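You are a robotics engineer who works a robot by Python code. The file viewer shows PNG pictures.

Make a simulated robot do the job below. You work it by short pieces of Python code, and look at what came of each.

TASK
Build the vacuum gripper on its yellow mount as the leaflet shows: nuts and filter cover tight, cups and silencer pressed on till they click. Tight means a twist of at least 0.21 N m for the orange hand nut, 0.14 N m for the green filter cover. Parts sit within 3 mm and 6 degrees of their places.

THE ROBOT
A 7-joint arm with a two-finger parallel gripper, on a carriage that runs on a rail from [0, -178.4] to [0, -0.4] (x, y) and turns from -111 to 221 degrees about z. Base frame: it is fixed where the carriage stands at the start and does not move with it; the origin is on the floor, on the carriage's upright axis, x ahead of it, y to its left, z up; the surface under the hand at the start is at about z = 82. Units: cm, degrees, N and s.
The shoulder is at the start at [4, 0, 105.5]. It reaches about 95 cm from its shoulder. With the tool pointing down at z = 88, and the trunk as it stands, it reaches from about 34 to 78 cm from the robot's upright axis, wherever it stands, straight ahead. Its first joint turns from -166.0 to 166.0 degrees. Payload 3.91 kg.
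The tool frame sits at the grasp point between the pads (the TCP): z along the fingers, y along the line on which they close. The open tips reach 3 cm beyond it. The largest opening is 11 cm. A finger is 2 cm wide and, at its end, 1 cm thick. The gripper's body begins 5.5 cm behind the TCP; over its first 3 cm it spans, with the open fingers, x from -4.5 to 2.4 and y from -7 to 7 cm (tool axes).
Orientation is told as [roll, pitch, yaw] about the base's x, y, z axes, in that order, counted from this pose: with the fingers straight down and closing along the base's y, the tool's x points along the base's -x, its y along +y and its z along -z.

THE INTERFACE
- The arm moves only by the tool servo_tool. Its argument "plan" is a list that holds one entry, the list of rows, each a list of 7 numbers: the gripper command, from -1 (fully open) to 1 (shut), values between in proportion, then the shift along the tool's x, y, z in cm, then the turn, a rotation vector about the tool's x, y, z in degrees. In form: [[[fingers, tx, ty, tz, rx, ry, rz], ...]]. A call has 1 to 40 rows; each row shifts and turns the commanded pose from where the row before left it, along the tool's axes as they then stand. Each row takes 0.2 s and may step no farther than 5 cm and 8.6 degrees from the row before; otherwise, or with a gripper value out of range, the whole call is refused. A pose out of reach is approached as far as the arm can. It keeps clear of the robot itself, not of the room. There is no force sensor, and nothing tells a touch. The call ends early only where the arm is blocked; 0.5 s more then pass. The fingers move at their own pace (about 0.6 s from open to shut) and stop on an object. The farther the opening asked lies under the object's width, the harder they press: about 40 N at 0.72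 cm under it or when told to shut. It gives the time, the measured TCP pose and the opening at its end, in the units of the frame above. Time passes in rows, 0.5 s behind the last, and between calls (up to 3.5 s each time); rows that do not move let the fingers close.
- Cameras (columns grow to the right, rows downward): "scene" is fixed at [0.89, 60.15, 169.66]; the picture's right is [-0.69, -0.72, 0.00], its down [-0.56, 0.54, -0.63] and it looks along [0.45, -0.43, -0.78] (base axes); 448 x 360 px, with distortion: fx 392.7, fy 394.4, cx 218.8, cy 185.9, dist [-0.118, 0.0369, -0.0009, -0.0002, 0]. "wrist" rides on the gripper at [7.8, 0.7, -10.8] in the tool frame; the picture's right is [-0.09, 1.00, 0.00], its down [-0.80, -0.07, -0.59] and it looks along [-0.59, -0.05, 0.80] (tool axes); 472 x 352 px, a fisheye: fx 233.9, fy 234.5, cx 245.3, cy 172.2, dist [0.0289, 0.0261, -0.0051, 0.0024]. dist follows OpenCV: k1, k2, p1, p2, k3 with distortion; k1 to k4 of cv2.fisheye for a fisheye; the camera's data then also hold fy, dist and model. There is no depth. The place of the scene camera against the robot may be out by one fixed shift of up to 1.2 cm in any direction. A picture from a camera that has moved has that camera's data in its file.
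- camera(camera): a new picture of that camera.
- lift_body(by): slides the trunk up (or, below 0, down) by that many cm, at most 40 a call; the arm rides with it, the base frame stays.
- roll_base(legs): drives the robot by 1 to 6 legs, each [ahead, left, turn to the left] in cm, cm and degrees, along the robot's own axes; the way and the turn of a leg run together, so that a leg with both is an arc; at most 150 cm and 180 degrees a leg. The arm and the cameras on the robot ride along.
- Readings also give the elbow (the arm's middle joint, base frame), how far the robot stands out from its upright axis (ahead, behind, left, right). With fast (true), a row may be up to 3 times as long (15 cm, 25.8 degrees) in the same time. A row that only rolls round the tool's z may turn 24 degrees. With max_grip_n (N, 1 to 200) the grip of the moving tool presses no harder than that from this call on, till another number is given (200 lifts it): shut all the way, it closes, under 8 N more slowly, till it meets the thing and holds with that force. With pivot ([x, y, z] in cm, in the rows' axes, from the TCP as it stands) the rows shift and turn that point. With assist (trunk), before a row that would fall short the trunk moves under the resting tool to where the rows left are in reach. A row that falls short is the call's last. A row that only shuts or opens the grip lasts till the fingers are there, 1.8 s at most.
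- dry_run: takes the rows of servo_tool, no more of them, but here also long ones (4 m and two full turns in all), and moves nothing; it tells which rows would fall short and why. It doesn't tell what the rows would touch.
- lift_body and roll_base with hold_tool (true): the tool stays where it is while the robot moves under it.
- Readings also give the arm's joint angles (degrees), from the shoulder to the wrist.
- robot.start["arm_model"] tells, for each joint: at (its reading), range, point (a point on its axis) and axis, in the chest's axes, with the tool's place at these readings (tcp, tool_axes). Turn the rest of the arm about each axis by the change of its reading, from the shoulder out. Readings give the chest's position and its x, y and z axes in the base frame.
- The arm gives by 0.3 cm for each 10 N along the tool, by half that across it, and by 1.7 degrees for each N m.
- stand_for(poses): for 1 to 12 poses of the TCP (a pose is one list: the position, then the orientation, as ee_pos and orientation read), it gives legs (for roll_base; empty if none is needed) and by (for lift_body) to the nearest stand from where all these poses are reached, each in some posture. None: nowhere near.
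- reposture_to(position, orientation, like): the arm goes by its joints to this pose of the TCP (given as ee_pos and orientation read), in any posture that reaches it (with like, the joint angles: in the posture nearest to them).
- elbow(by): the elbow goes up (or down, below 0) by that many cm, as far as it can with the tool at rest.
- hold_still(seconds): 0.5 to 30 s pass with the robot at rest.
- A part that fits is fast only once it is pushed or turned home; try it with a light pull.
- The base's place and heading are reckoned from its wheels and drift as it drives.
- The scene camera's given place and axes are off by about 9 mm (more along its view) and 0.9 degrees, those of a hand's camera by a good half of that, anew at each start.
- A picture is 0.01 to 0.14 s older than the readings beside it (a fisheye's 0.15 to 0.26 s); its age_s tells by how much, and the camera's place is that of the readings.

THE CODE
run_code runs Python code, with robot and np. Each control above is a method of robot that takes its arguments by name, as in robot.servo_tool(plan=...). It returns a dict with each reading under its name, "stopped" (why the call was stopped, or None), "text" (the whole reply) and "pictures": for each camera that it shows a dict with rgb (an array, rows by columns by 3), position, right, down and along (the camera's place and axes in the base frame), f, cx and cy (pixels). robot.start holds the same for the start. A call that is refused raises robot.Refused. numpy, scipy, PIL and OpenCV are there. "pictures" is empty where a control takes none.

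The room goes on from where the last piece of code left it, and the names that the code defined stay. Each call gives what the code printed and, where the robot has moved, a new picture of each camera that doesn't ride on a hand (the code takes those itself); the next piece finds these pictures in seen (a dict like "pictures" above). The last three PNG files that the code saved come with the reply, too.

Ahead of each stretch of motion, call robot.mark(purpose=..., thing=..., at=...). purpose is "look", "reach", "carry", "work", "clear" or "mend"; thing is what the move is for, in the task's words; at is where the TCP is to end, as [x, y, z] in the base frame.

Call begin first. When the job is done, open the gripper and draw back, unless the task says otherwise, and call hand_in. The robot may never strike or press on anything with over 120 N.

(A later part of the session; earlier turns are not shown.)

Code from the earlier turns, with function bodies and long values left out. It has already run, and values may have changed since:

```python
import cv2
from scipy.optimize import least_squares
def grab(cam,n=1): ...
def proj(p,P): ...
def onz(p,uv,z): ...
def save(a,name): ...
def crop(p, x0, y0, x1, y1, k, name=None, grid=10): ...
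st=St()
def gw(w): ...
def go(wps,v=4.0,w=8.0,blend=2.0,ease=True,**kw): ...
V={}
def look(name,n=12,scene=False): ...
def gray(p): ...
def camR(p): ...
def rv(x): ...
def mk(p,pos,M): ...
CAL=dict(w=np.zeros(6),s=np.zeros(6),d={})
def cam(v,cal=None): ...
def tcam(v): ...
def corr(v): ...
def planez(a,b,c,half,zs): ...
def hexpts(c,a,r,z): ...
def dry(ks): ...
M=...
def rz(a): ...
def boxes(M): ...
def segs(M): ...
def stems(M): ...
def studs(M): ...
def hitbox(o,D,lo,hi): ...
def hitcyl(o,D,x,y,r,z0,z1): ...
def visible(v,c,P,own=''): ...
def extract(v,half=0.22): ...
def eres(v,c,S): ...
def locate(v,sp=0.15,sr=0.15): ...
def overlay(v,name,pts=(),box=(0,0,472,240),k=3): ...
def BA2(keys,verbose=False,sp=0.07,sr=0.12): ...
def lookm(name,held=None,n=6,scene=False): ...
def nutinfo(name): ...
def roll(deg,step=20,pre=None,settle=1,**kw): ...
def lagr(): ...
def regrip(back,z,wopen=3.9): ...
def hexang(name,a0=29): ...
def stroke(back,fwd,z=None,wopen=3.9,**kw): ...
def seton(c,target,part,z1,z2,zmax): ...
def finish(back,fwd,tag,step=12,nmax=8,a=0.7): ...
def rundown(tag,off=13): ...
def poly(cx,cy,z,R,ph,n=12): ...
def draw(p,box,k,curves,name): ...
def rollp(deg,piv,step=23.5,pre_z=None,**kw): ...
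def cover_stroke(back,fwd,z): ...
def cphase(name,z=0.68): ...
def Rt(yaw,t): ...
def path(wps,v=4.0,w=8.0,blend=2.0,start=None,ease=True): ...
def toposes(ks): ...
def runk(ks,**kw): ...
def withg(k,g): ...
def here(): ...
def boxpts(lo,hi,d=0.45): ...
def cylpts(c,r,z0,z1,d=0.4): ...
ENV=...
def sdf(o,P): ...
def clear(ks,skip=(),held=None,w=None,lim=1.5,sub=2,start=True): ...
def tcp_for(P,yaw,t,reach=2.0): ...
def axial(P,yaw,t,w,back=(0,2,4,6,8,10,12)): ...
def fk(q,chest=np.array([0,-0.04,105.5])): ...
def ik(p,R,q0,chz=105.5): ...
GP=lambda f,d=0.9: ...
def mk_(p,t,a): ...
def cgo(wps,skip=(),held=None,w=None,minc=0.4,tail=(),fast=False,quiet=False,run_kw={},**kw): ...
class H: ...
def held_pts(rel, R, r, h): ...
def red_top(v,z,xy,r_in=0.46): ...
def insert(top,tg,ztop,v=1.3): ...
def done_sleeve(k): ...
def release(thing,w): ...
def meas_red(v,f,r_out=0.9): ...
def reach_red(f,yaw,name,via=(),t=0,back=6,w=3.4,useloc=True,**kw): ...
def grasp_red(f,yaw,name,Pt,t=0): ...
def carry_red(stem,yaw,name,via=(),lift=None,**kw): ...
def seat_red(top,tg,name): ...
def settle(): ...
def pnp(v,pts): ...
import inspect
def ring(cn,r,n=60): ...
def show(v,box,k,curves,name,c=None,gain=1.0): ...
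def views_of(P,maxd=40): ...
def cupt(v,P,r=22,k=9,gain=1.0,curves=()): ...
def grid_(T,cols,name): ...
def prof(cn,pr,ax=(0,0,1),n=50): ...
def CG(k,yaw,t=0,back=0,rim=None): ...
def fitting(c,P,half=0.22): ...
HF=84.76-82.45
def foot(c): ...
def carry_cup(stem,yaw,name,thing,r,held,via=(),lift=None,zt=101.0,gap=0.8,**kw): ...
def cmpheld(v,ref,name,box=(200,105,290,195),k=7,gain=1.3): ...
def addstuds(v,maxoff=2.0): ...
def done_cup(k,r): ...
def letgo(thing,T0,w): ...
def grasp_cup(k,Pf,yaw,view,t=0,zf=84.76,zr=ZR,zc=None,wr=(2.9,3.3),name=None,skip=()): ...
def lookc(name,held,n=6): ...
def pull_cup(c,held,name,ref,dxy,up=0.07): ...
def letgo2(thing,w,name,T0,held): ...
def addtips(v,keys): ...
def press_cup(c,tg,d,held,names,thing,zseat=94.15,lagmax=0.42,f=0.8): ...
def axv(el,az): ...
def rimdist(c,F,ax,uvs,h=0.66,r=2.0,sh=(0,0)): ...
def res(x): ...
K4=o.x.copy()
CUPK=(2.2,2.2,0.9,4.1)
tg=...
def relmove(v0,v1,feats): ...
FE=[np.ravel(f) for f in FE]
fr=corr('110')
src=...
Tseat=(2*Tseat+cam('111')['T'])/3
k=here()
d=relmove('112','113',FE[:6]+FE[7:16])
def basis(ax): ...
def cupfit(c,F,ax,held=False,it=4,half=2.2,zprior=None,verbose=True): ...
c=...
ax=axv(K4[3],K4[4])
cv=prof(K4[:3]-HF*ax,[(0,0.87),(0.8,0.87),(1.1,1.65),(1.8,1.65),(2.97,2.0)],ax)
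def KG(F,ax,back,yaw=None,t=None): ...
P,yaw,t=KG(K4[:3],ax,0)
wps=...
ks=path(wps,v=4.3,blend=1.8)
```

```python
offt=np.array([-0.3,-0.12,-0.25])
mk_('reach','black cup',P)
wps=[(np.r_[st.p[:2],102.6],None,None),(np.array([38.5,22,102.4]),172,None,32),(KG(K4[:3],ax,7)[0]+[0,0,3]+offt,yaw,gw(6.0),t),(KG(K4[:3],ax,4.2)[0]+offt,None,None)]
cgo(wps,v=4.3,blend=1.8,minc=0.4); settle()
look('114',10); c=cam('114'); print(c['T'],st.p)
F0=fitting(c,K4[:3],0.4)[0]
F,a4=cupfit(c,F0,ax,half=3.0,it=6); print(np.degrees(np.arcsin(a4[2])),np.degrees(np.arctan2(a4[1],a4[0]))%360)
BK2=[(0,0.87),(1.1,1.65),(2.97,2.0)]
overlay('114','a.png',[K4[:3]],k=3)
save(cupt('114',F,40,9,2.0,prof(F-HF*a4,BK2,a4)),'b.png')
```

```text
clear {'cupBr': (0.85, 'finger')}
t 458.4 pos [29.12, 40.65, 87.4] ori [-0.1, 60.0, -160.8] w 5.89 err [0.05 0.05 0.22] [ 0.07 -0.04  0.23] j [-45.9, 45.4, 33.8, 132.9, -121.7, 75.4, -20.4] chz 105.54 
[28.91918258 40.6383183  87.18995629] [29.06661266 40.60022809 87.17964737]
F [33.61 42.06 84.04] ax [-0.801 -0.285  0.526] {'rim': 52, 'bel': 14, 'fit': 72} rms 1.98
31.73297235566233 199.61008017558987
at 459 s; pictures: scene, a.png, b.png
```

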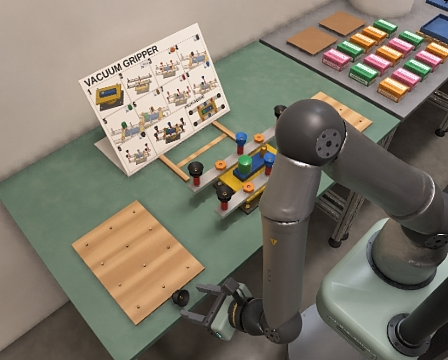

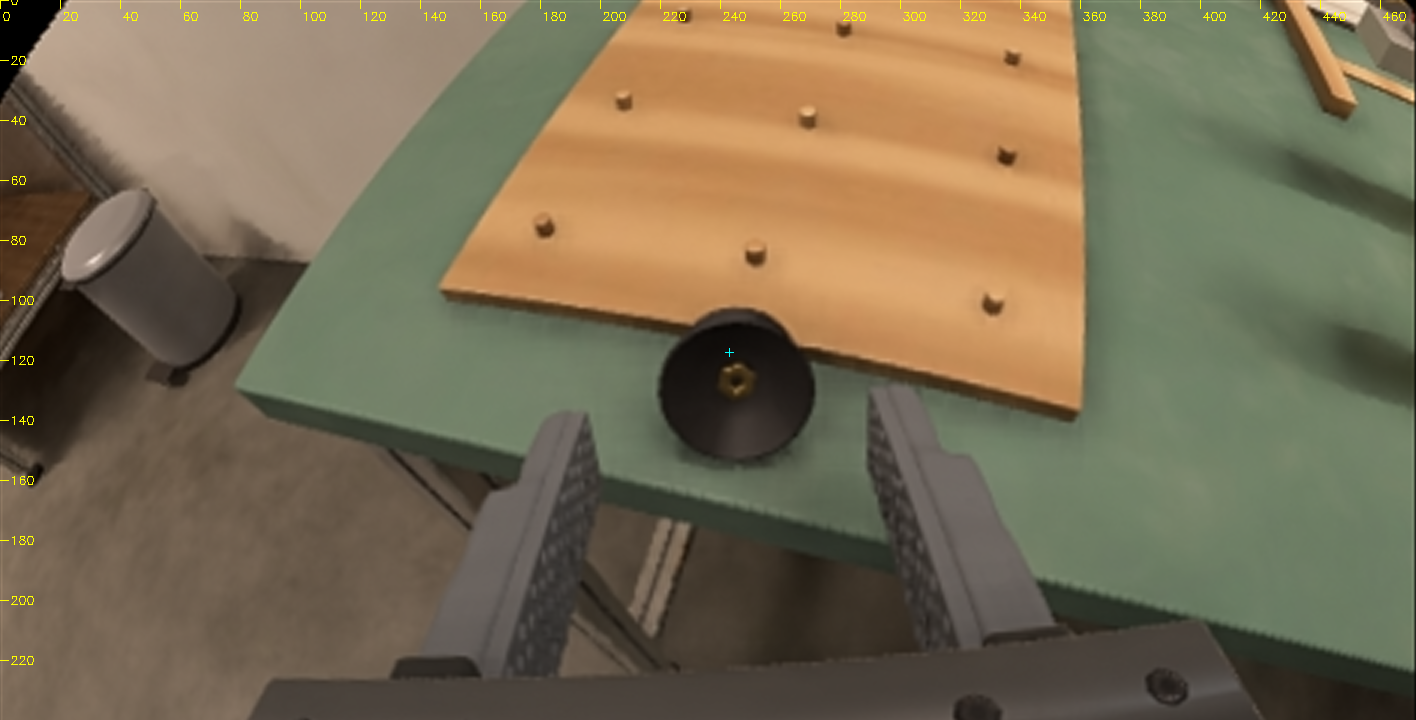

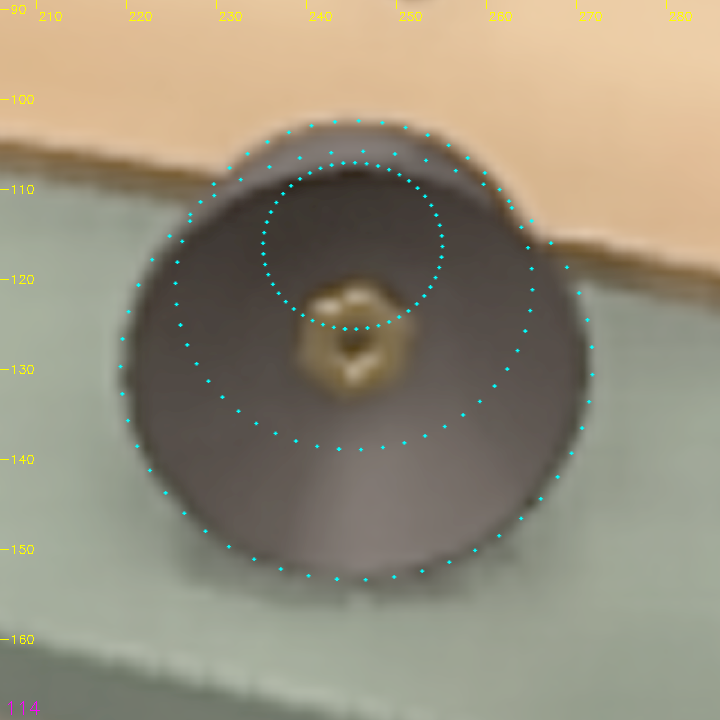

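```python
rel=c['TR'].T@(F-c['T']); print('fit in tool',rel,'ax in tool',c['TR'].T@a4)
for v in ['102','108']:
    cc=cam(v); f_,a_=cupfit(cc,fitting(cc,[48.05,58.22,84.76] if v=='102' else [67.93,29.25,84.76])[0],[0,0,1.],verbose=False); print(v,cc['TR'].T@(f_-cc['T']), cc['TR'].T@(V[{'102':'103','108':'109'}[v]]['cp']-V[v]['cp']))
q=st.p+c['TR']@(rel-np.array([-0.03,0.04,1.72])); print(q)
cgo([(q,None,None)],skip=('K4',),v=2.2,minc=-0.05,tail=(1.0,),run_kw=dict(max_grip_n=40))
look('115',10); Fh,ah=cupfit(tcam('115'),[0,0.04,1.7],[0,0,-1.],held=True,half=3.0,it=6)
cmpheld('115','103','b.png',**H.cmp)
overlay('115','a.png',[],k=3)
```

```text
fit in tool [-0.27451195  0.19928336  5.81239842] ax in tool [ 0.02952323  0.00631153 -0.99954417]
102 [-0.22068488  0.18468614  5.92737605] [-0.19124584  0.17960071  4.22907449]
108 [-0.17384776  0.26519753  6.06475045] [-0.1509349  0.2666573  4.2289675]
[32.34894261 41.57391192 84.91886609]
clear {'table': (0.1, 'finger'), 'boardL': (0.38, 'finger')}
t 460.9 pos [32.55, 41.57, 85.04] ori [0.0, 59.9, -160.9] w 3.71 err [ 0.2  -0.    0.12] [-0.01  0.04  0.04] j [-43.7, 49.3, 31.2, 128.6, -126.5, 73.6, -21.6] chz 105.5 
F [0.03 0.07 1.41] ax [ 0.096 -0.    -0.995] {'rim': 25, 'bel': 18, 'fit': 72} rms 1.41
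at 461 s; pictures: scene, b.png, a.png
```

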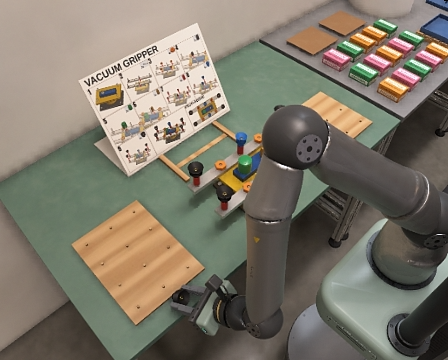

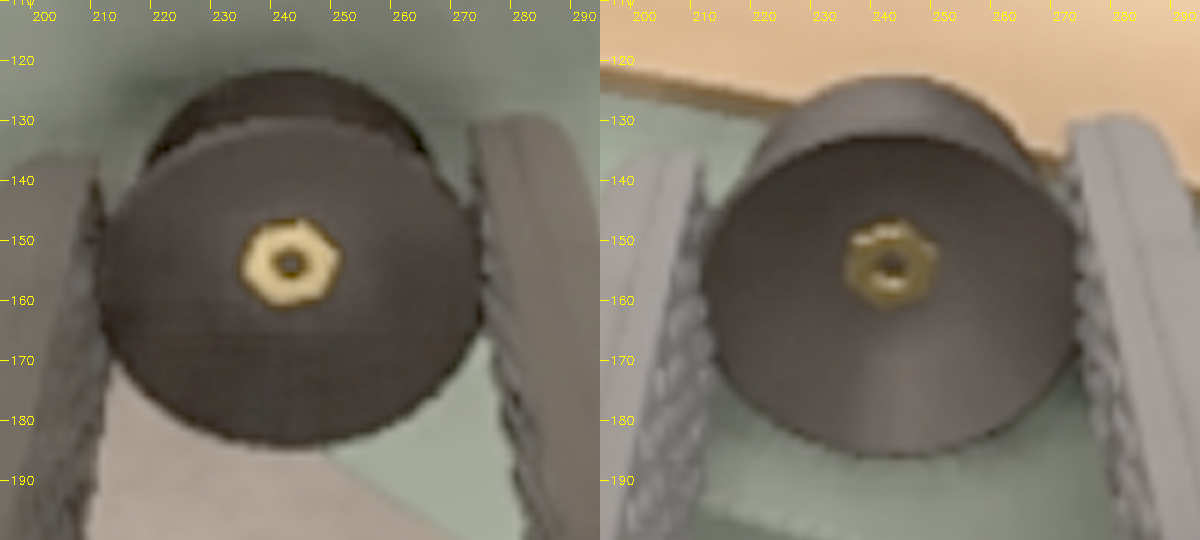

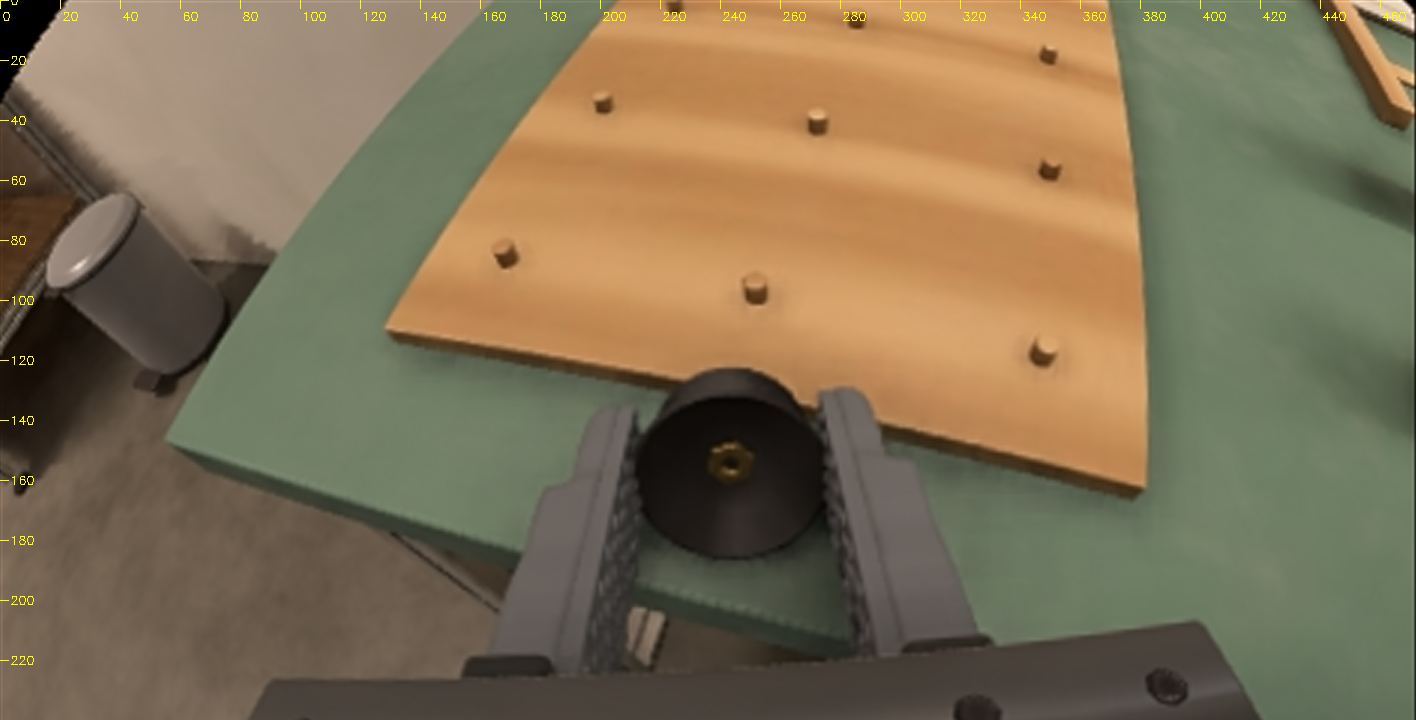

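```python
del ENV['K4']
H.fit=np.array([-0.03,0.045,1.55]); H.ax=np.array([0,0,-1.0]); H.t=0; H.ref='115'
tg=stems(M)['Ar']; yaw=150; hv=tg+[0,0,0.85]-Rt(yaw,0)@(H.fit-HF*H.ax)+np.array([0.0,-0.03,-0.17]); p=st.p.copy()
wps=[(p+[-0.8,-0.3,4.0],None,None),(np.array([34.5,33.0,100.0]),190,None,45),(np.array([37.5,18.0,102.6]),175,None,27),(np.r_[hv[:2],102.4],yaw,None,0),(hv,None,None)]
ks=path(wps,v=4.3,blend=2.2); hp=cylpts([0,0.04],2.0,0.9,3.9)
cl=clear(ks,start=False,held=hp,w=3.8); print(len(ks),cl); r=dry(ks)
assert 'every row is in reach' in r['text'] and min(v[0] for v in cl.values())>0.45
mk_('carry','black cup',hv-[0,0,1.65]); runk(ks); settle()
c=lookc('116',CUPK,10)
Fh,ah=cupfit(tcam('116'),[0,0.04,1.6],[0,0,-1.],held=True,half=3.0,it=6)
overlay('116','a.png',list(stems(M).values()),k=3)
cmpheld('116','104','b.png',**H.cmp)
show('116',(220,95,265,140),16,[ring([tg[0],tg[1],94.15],0.9),ring([tg[0],tg[1],94.15],0.46,30),ring([tg[0],tg[1],91.2],0.9)],'c.png',gain=1.3);
```

```text
17 {'table': (0.18, 'held'), 'boardL': (1.05, 'held'), 'cupAm': (1.41, 'held')}
every row is in reach
Traceback (most recent call last):
  File "code153", line 7, in <module>
    assert 'every row is in reach' in r['text'] and min(v[0] for v in cl.values())>0.45
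           ^^^^^^^^^^^^^^^^^^^^^^^^^^^^^^^^^^^^^^^^^^^^^^^^^^^^^^^^^^^^^^^^^^^^^^^^^^^^
AssertionError
at 461 s; pictures: scene
```

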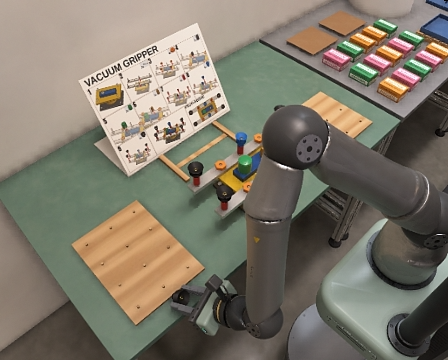

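```python
mk_('carry','black cup',hv-[0,0,1.65]); runk(ks); settle()
c=lookc('116',CUPK,10)
Fh,ah=cupfit(tcam('116'),[0,0.04,1.6],[0,0,-1.],held=True,half=3.0,it=6)
overlay('116','a.png',list(stems(M).values()),k=3)
cmpheld('116','104','b.png',**H.cmp)
show('116',(220,95,265,140),16,[ring([tg[0],tg[1],94.15],0.9),ring([tg[0],tg[1],94.15],0.46,30),ring([tg[0],tg[1],91.2],0.9)],'c.png',gain=1.3);
```

```text
t 464.7 pos [42.47, -11.37, 99.6] ori [-0.1, 0.1, 150.2] w 3.71 err [ 0.12 -0.07  0.11] [ 0.04 -0.14  0.2 ] j [15.7, 11.4, -0.8, 121.7, 0.2, 46.7, -166.8] chz 105.5 
116 T [ 42.32 -11.1   99.5 ] ori [ -0.19   0.49 150.22] cmd-T [ 0.03 -0.19 -0.01] sd [0.035 0.03  0.06 ] rms 0.46 {'Py-1': 21, 'Py+1': 5, 'Kx-1': 24, 'Ky-1': 10, 'Kx+1': 24, 'Bx+1': 26}
studs [('s3', [-0.07, 0.08], 0.35)]
116 T [ 42.33 -11.13  99.51] ori [ -0.2    0.41 150.23] cmd-T [ 0.02 -0.17 -0.02] sd [0.035 0.028 0.06 ] rms 0.5 {'Py-1': 21, 'Py+1': 5, 'Kx-1': 23, 'Ky-1': 10, 'Kx+1': 24, 'Bx+1': 27}
F [-0.11  0.06  1.59] ax [ 0.021 -0.012 -1.   ] {'rim': 24, 'bel': 24, 'fit': 72} rms 1.56
at 465 s; pictures: scene, a.png, b.png, c.png
```

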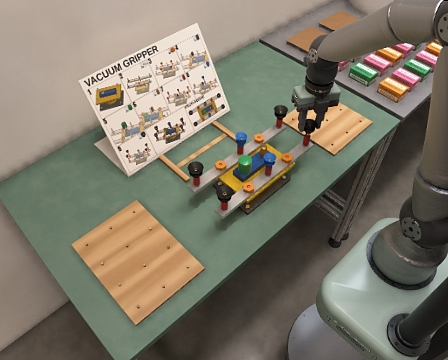

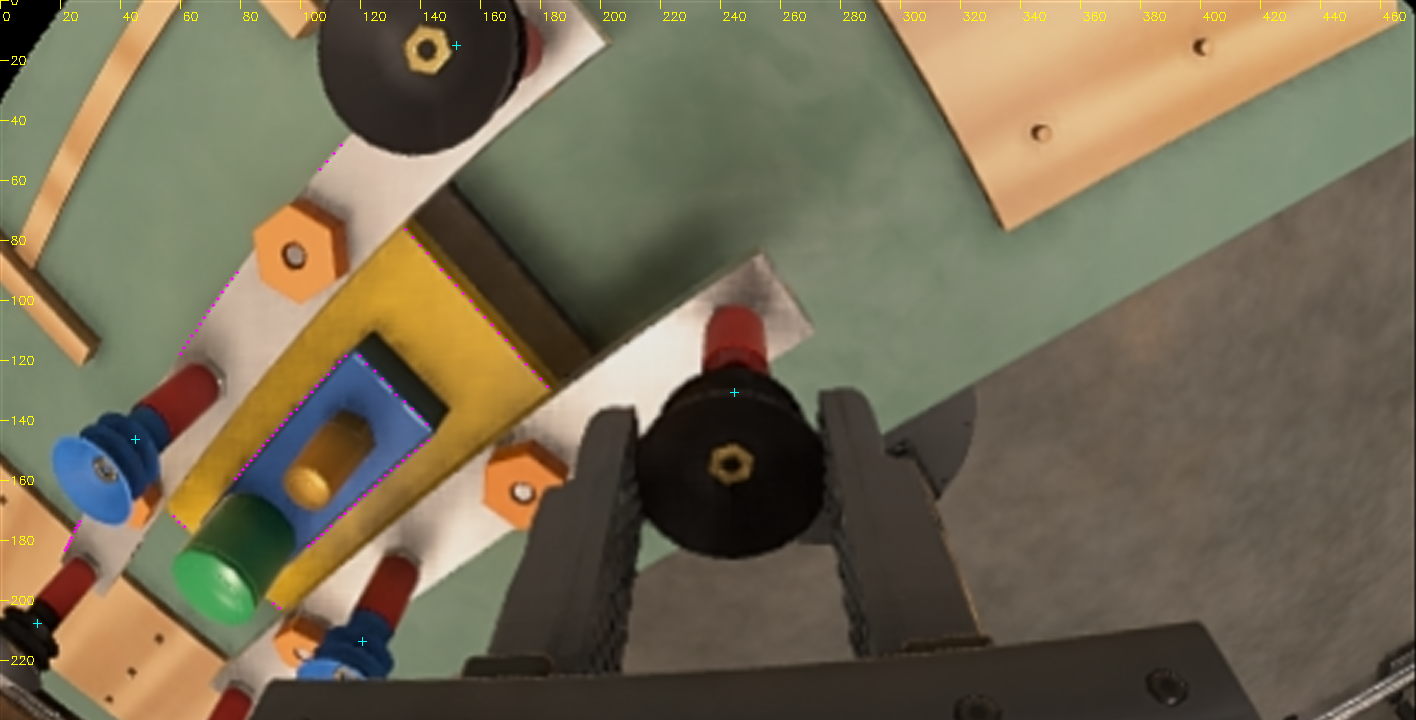

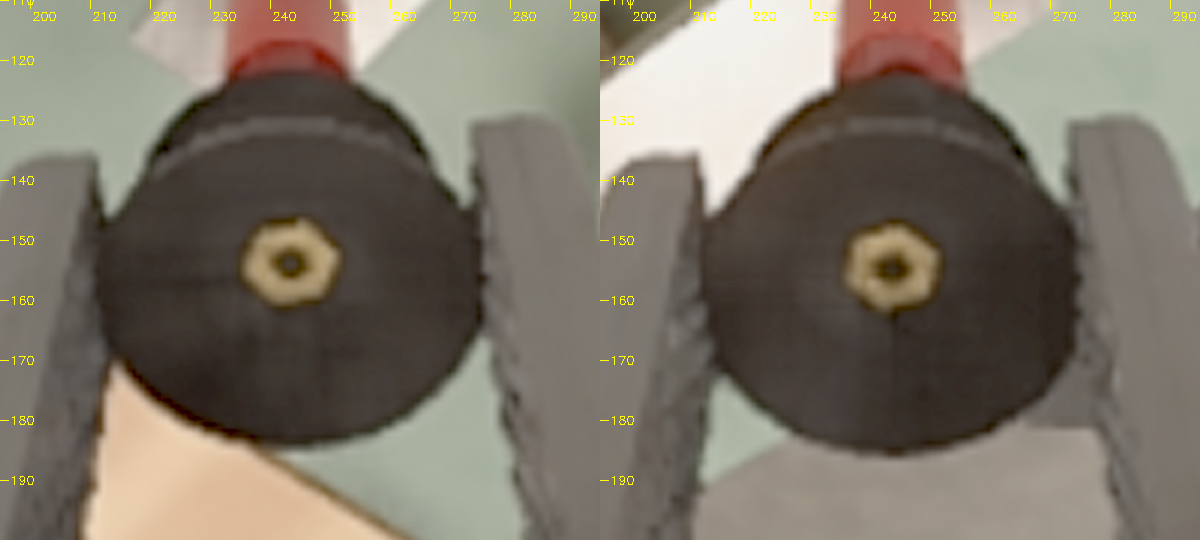

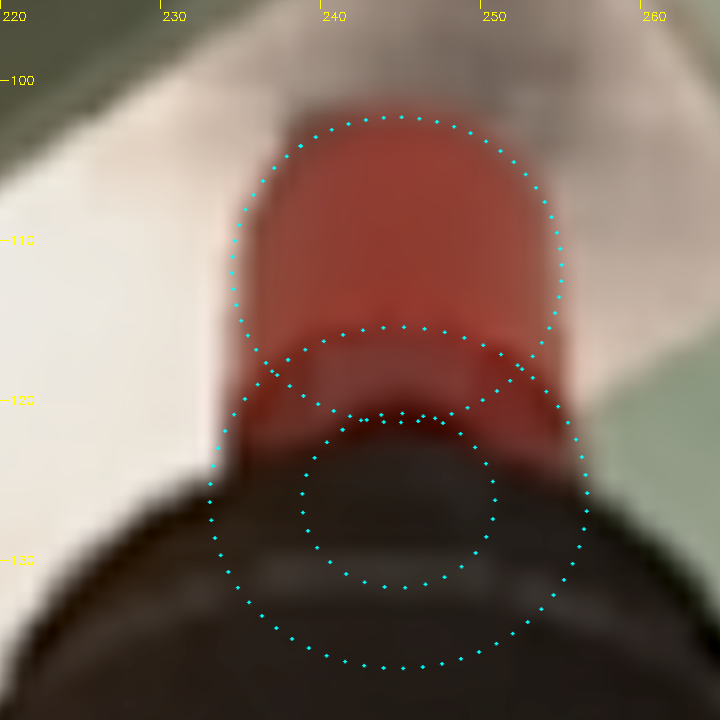

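```python
H.fit=np.array([0.01,0.07,1.55]); H.ax=np.array([0,0,-1.0]); H.ref='116'
c=cam('116'); ft=foot(c); print(ft,tg); d=tg[:2]-ft[:2]; print(d); fr=corr('116')
assert np.linalg.norm(d)<0.3
c=press_cup(c,tg,d,CUPK,['117'],'black cup',f=0.78); print(st.last['ee_pos'])
overlay('117','b.png',list(stems(M).values()),k=3)
```

```text
[ 42.33362069 -11.19373514  95.65493461] [ 42.30123913 -11.29008623  94.95      ]
[-0.03238156 -0.09635109]
t 466.2 pos [42.49, -11.38, 98.49] ori [-0.2, 0.4, 150.2] w 3.71 err [0.17 0.01 0.25] [-0.03 -0.45  0.2 ] j [15.9, 12.4, -0.8, 122.7, 0.4, 44.3, -167.1] chz 105.5 
lag 0.25
t 467.2 pos [42.38, -11.35, 98.19] ori [-0.4, 0.6, 150.3] w 3.7 err [0.06 0.04 0.98] [ 0.05 -0.72  0.3 ] j [16.1, 12.8, -0.6, 122.9, 0.6, 43.7, -167.4] chz 105.49 
lag 0.98
117 T [ 42.31 -11.21  98.03] ori [ -0.44   0.65 150.38] cmd-T [ 0.01 -0.19 -0.82] sd [0.033 0.032 0.06 ] rms 0.49 {'Py-1': 21, 'Py+1': 3, 'Kx-1': 22, 'Ky-1': 10, 'Kx+1': 24, 'Bx+1': 23}
studs [('s3', [-0.03, 0.09], 0.37)]
117 T [ 42.31 -11.21  98.02] ori [ -0.43   0.62 150.37] cmd-T [ 0.   -0.18 -0.82] sd [0.032 0.031 0.059] rms 0.55 {'Py-1': 21, 'Py+1': 3, 'Kx-1': 21, 'Ky-1': 10, 'Kx+1': 24, 'Bx+1': 23}
foot [ 42.34 -11.27  94.16]
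[42.38, -11.35, 98.19]
at 467 s; pictures: scene, a.png, b.png
```

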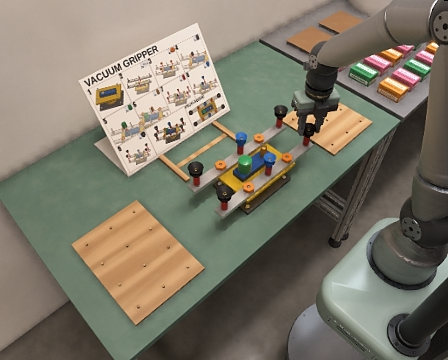

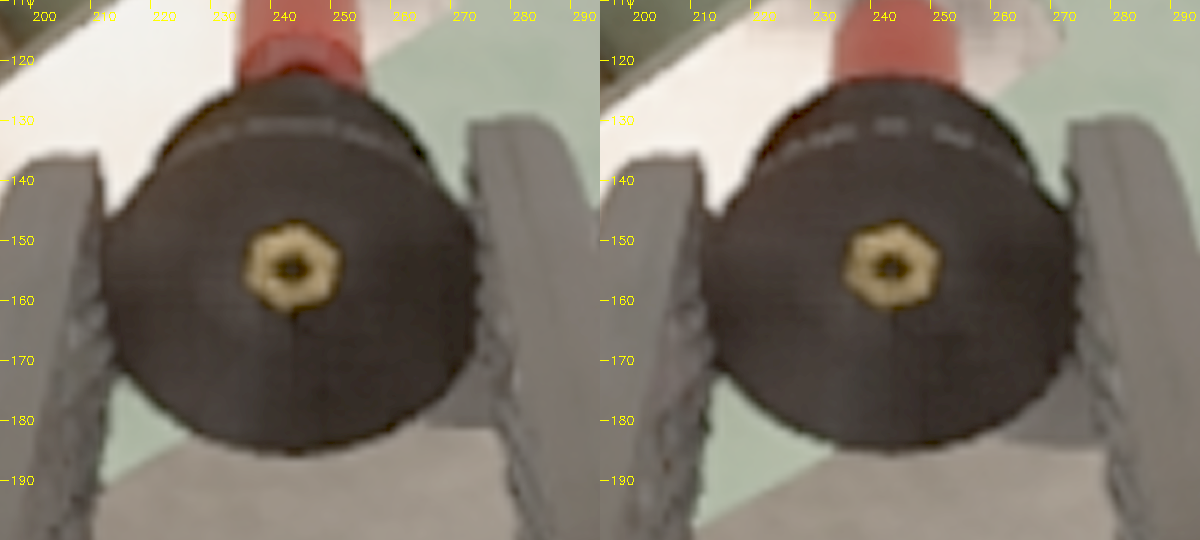

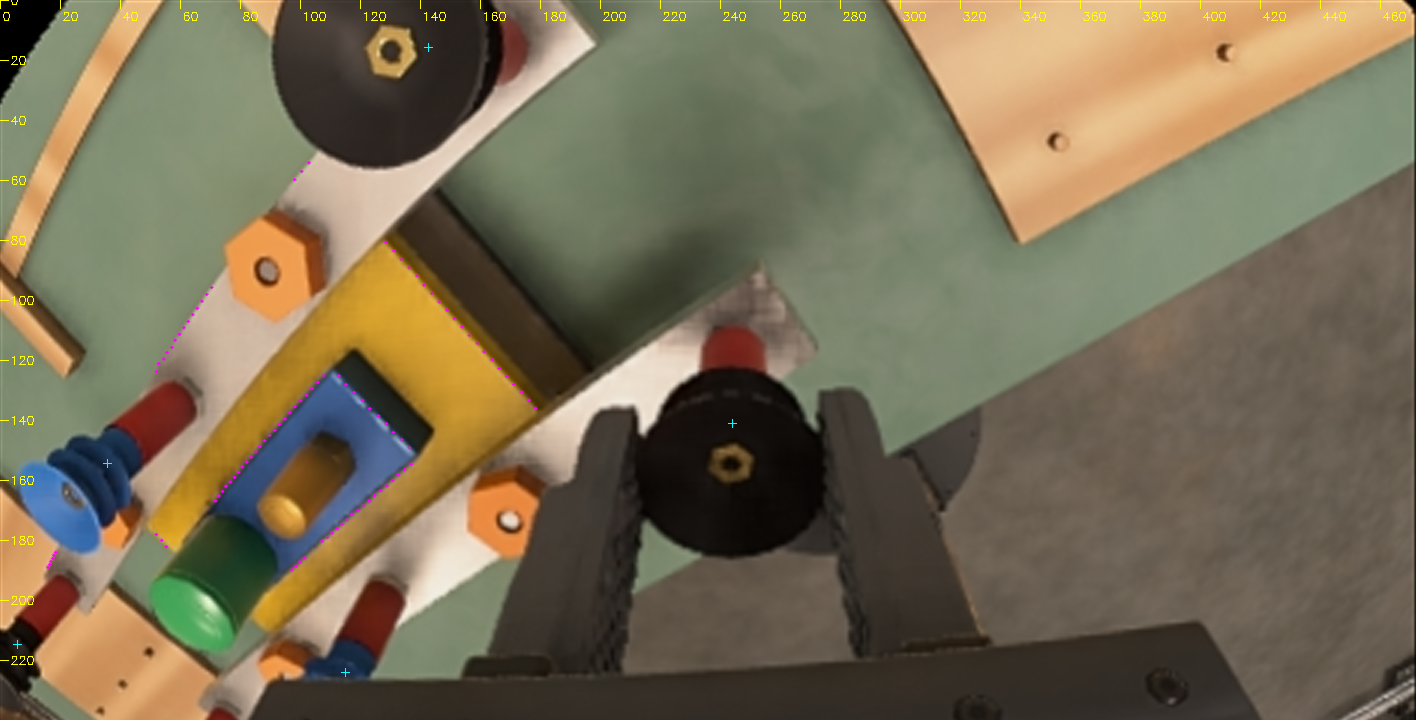

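```python
T0,c=pull_cup(c,CUPK,'118','117',fr[:2],up=fr[2]+0.12)
assert c['T'][2]-T0[2]<0.035
c=letgo2('black cup',5.8,'119',T0,CUPK); done_cup('Ar',2.0)
overlay('119','a.png',list(stems(M).values()),k=3)
```

```text
t 468.2 pos [42.39, -11.35, 98.19] ori [-0.3, 0.4, 150.3] w 3.7 err [0.05 0.03 0.07] [ 0.06 -0.5   0.3 ] j [16.1, 12.7, -0.6, 122.9, 0.5, 44.0, -167.3] chz 105.51 
118 T [ 42.3  -11.2   97.99] ori [ -0.42   0.39 150.32] cmd-T [ 0.03 -0.17  0.12] sd [0.032 0.031 0.058] rms 0.49 {'Py-1': 21, 'Py+1': 3, 'Kx-1': 21, 'Ky-1': 10, 'Kx+1': 24, 'Bx+1': 23}
studs [('s3', [-0.04, 0.08], 0.36)]
118 T [ 42.31 -11.2   98.  ] ori [ -0.39   0.37 150.31] cmd-T [ 0.03 -0.18  0.12] sd [0.031 0.029 0.057] rms 0.52 {'Py-1': 21, 'Py+1': 3, 'Kx-1': 21, 'Ky-1': 10, 'Kx+1': 24, 'Bx+1': 23}
rise [-0.007  0.005 -0.027] ee [42.39, -11.35, 98.19]
t 469.3 pos [42.44, -11.33, 98.26] ori [0.0, 0.3, 149.8] w 5.8 err [0.1  0.05 0.14] [-0.15 -0.26 -0.2 ] j [15.8, 12.6, -0.7, 122.6, 0.1, 44.5, -166.4] chz 105.55 
119 T [ 42.37 -11.18  98.29] ori [-7.0000e-02  3.7000e-01  1.4992e+02] cmd-T [-0.03 -0.2  -0.17] sd [0.034 0.03  0.058] rms 0.49 {'Py-1': 19, 'Py+1': 3, 'Kx-1': 22, 'Ky-1': 10, 'Kx+1': 24, 'Bx+1': 24}
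studs [('s3', [-0.06, 0.07], 0.35)]
119 T [ 42.38 -11.19  98.3 ] ori [-7.0000e-02  3.2000e-01  1.4992e+02] cmd-T [-0.04 -0.19 -0.18] sd [0.032 0.03  0.057] rms 0.53 {'Py-1': 19, 'Py+1': 3, 'Kx-1': 22, 'Ky-1': 10, 'Kx+1': 24, 'Bx+1': 24}
spring [0.062 0.018 0.278] pull N 9.3
at 469 s; pictures: scene, b.png, a.png
```

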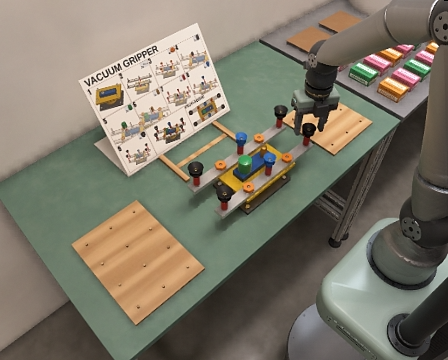

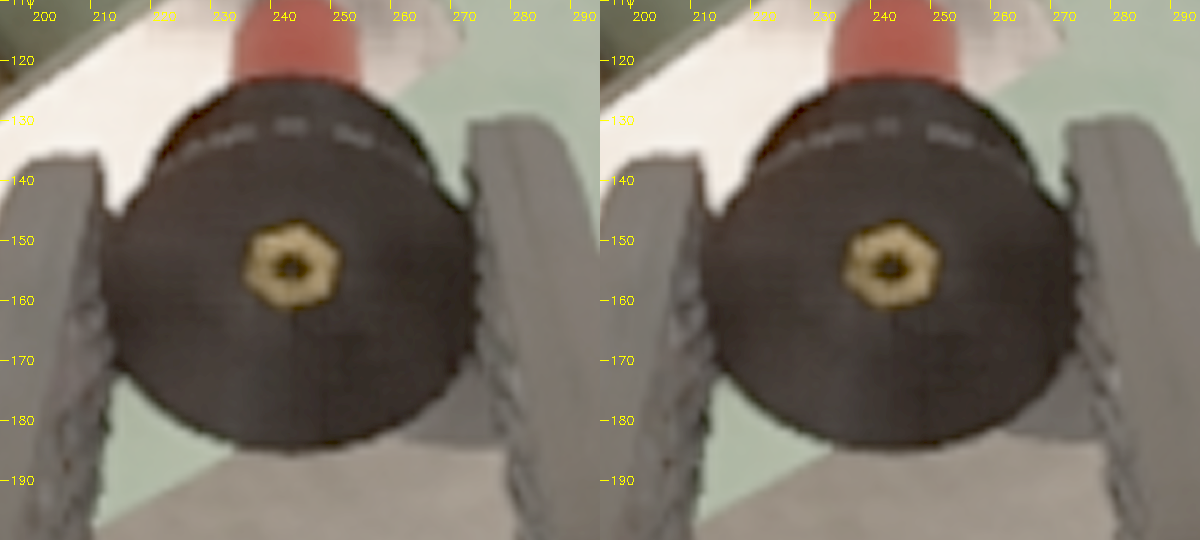

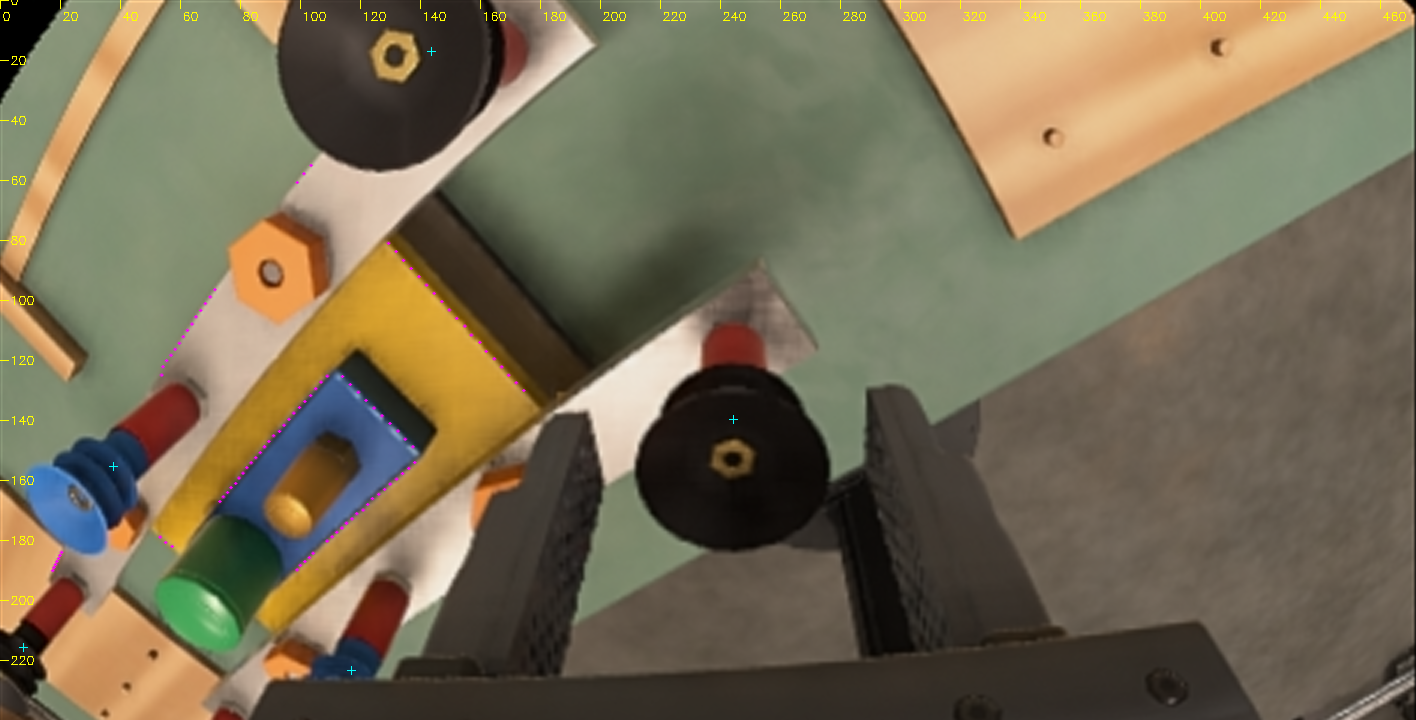

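```python
mk_('clear','vacuum gripper',[39,-8,113])
cgo([(np.r_[st.p[:2],103.5],None,None),(np.array([39,-8,113.0]),None,-1.0)],v=4.3,blend=1.8,minc=0.4); settle()
c=lookc('120',None,12); V['S120']=grab('scene',12)
overlay('120','a.png',[s+[0,0,1.55] for s in stems(M).values()],box=(0,0,330,240),k=4)
crop(V['S120'],170,90,330,225,7,'b.png',20);
```

```text
clear {'cupAr': (0.84, 'finger')}
t 471.0 pos [39.14, -7.86, 113.21] ori [0.0, 0.4, 149.9] w 10.99 err [0.14 0.14 0.21] [-0.2  -0.35 -0.1 ] j [13.8, -4.2, 1.1, 116.1, 0.0, 67.7, -162.5] chz 105.54 
120 T [ 38.91  -7.75 113.02] ori [ -0.17   0.31 149.79] cmd-T [ 0.09 -0.25 -0.02] sd [0.06  0.057 0.083] rms 0.3 {'Py+1': 12, 'Ky-1': 10, 'Kx+1': 24, 'Ax-1': 27, 'Bx+1': 33}
studs [('s1', [0.06, 0.06], 0.35), ('s2', [0.05, -0.0], 0.34), ('s3', [-0.05, 0.02], 0.36), ('s4', [-0.05, 0.02], 0.32)]
120 T [ 38.91  -7.76 113.05] ori [-1.4000e-01  3.4000e-01  1.4981e+02] cmd-T [ 0.09 -0.24 -0.05] sd [0.059 0.053 0.075] rms 0.35 {'Py+1': 12, 'Ky-1': 10, 'Kx+1': 24, 'Ax-1': 27, 'Bx+1': 33}
at 471 s; pictures: scene, a.png, b.png
```

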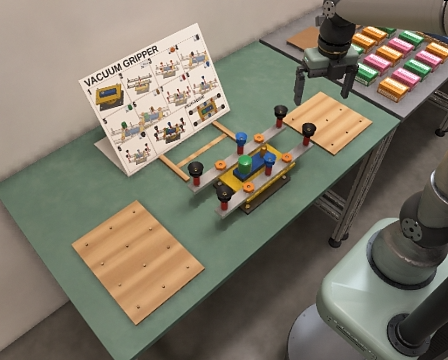

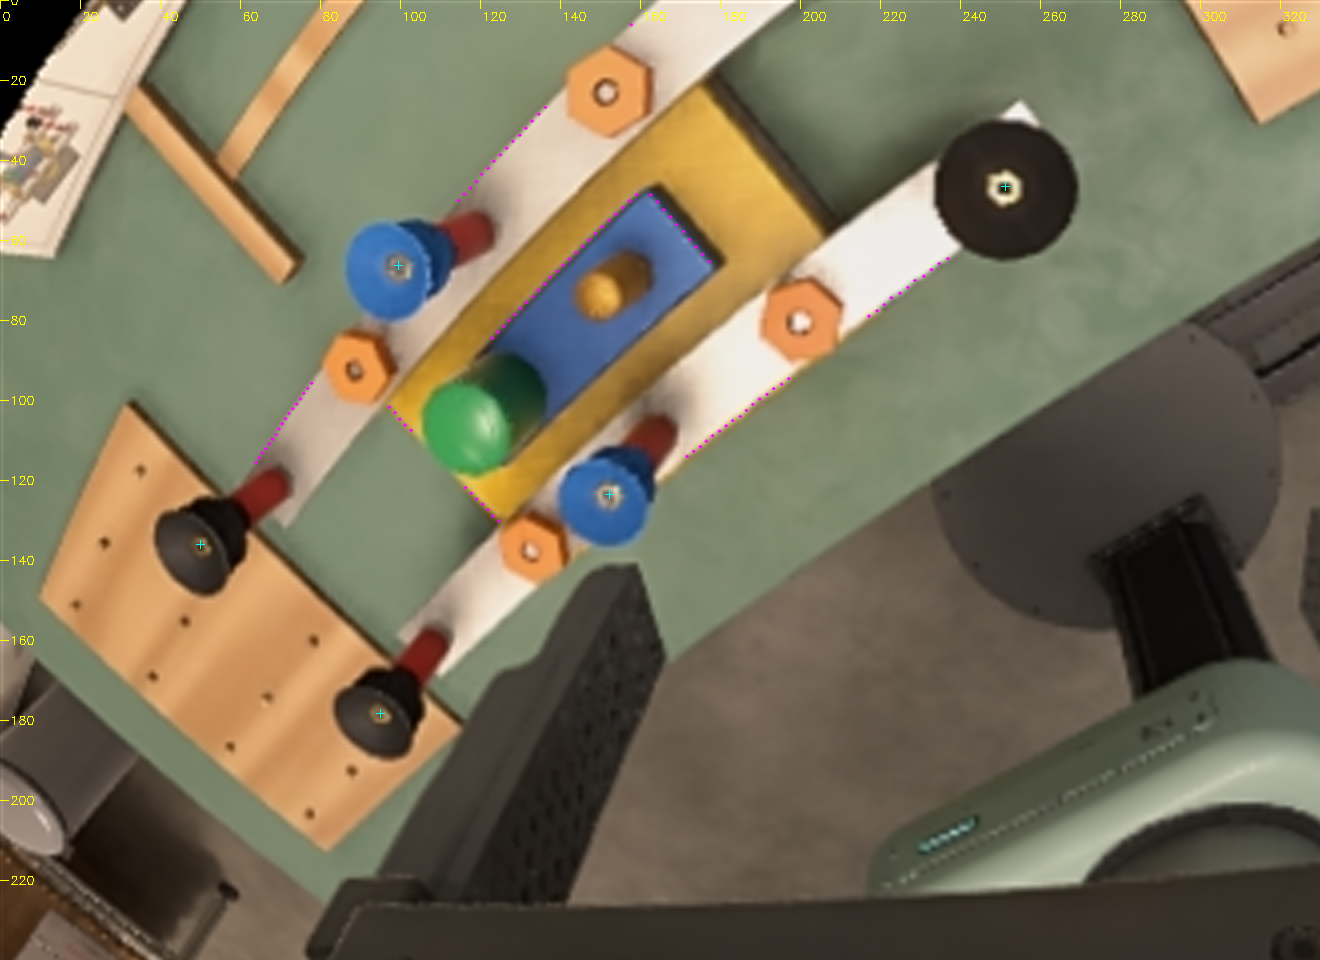

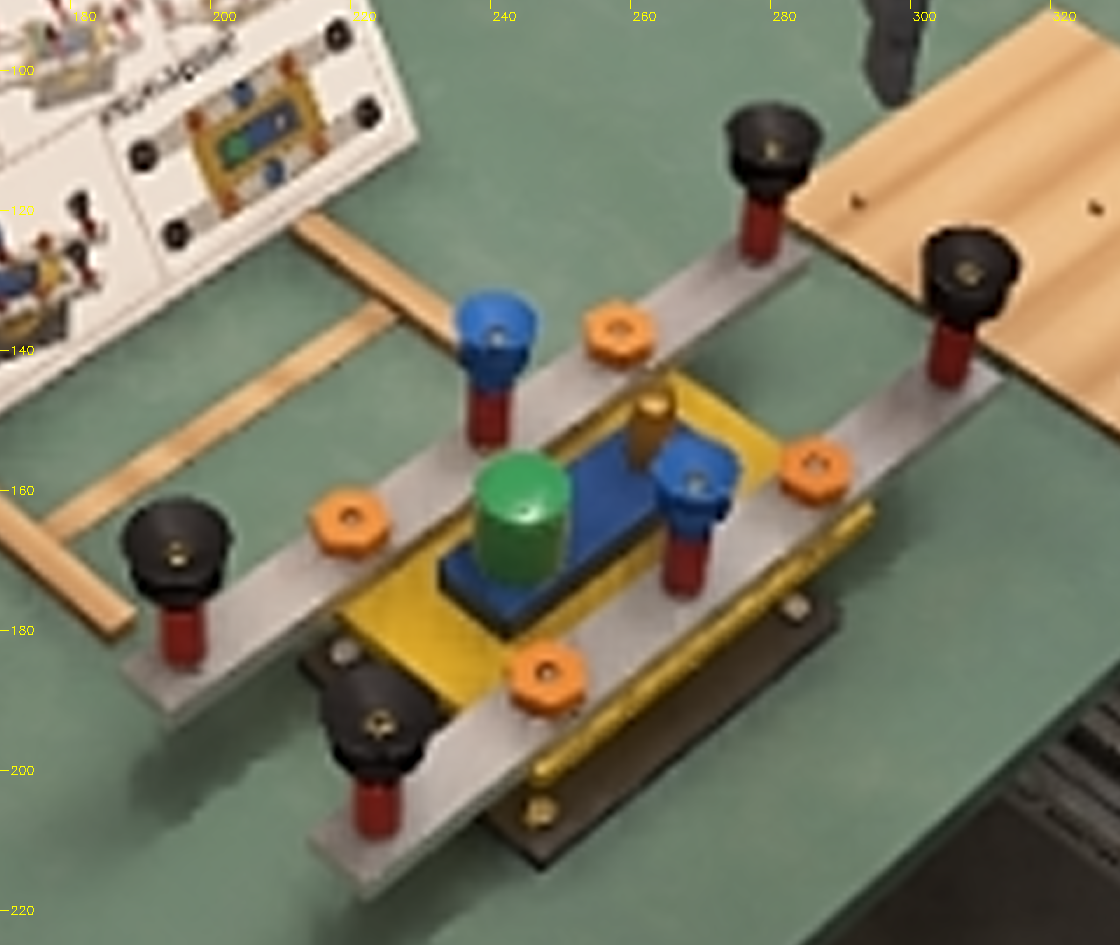

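```python
for v,keys in [('120',['Am','Bm','Al','Bl','Ar']),('119',['Br','Ar','Bm']),('116',['Br'])]:
    c=cam(v)
    for k in keys:
        S=stems(M)[k]; a=fitting(c,S+[0,0,1.55],0.25); e=a[0]-c['position']; h=e[:2]/np.linalg.norm(e[:2]); dd=a[0][:2]-S[:2]
        el=np.degrees(np.arctan2(-e[2],np.linalg.norm(e[:2])))
        print(v,k,'offset',np.round(dd,2),'elev',round(el),'z if centred',round(96.5+(dd@h)*np.tan(np.radians(el)),2) if el<65 else '-','res',round(a[2],3))
print(st.last['width'],st.last['ee_pos'])
```

```text
120 Am offset [-0.04  0.08] elev 58 z if centred 96.63 res 0.013
120 Bm offset [-0.06  0.04] elev 56 z if centred 96.52 res 0.019
120 Al offset [0.01 0.07] elev 40 z if centred 96.56 res 0.028
120 Bl offset [-0.03  0.1 ] elev 39 z if centred 96.57 res 0.025
120 Ar offset [-0.01  0.05] elev 84 z if centred - res 0.014
119 Br offset [0.01 0.08] elev 65 z if centred - res 0.012
119 Ar offset [-0.06  0.09] elev 58 z if centred 96.67 res 0.01
119 Bm offset [-0.02  0.16] elev 31 z if centred 96.59 res 0.021
116 Br offset [-0.03  0.07] elev 67 z if centred - res 0.014
10.99 [39.14, -7.89, 113.18]
at 471 s; pictures: none, as the robot has not moved
```

Request:
hand_in()

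```text
Handed in.
```

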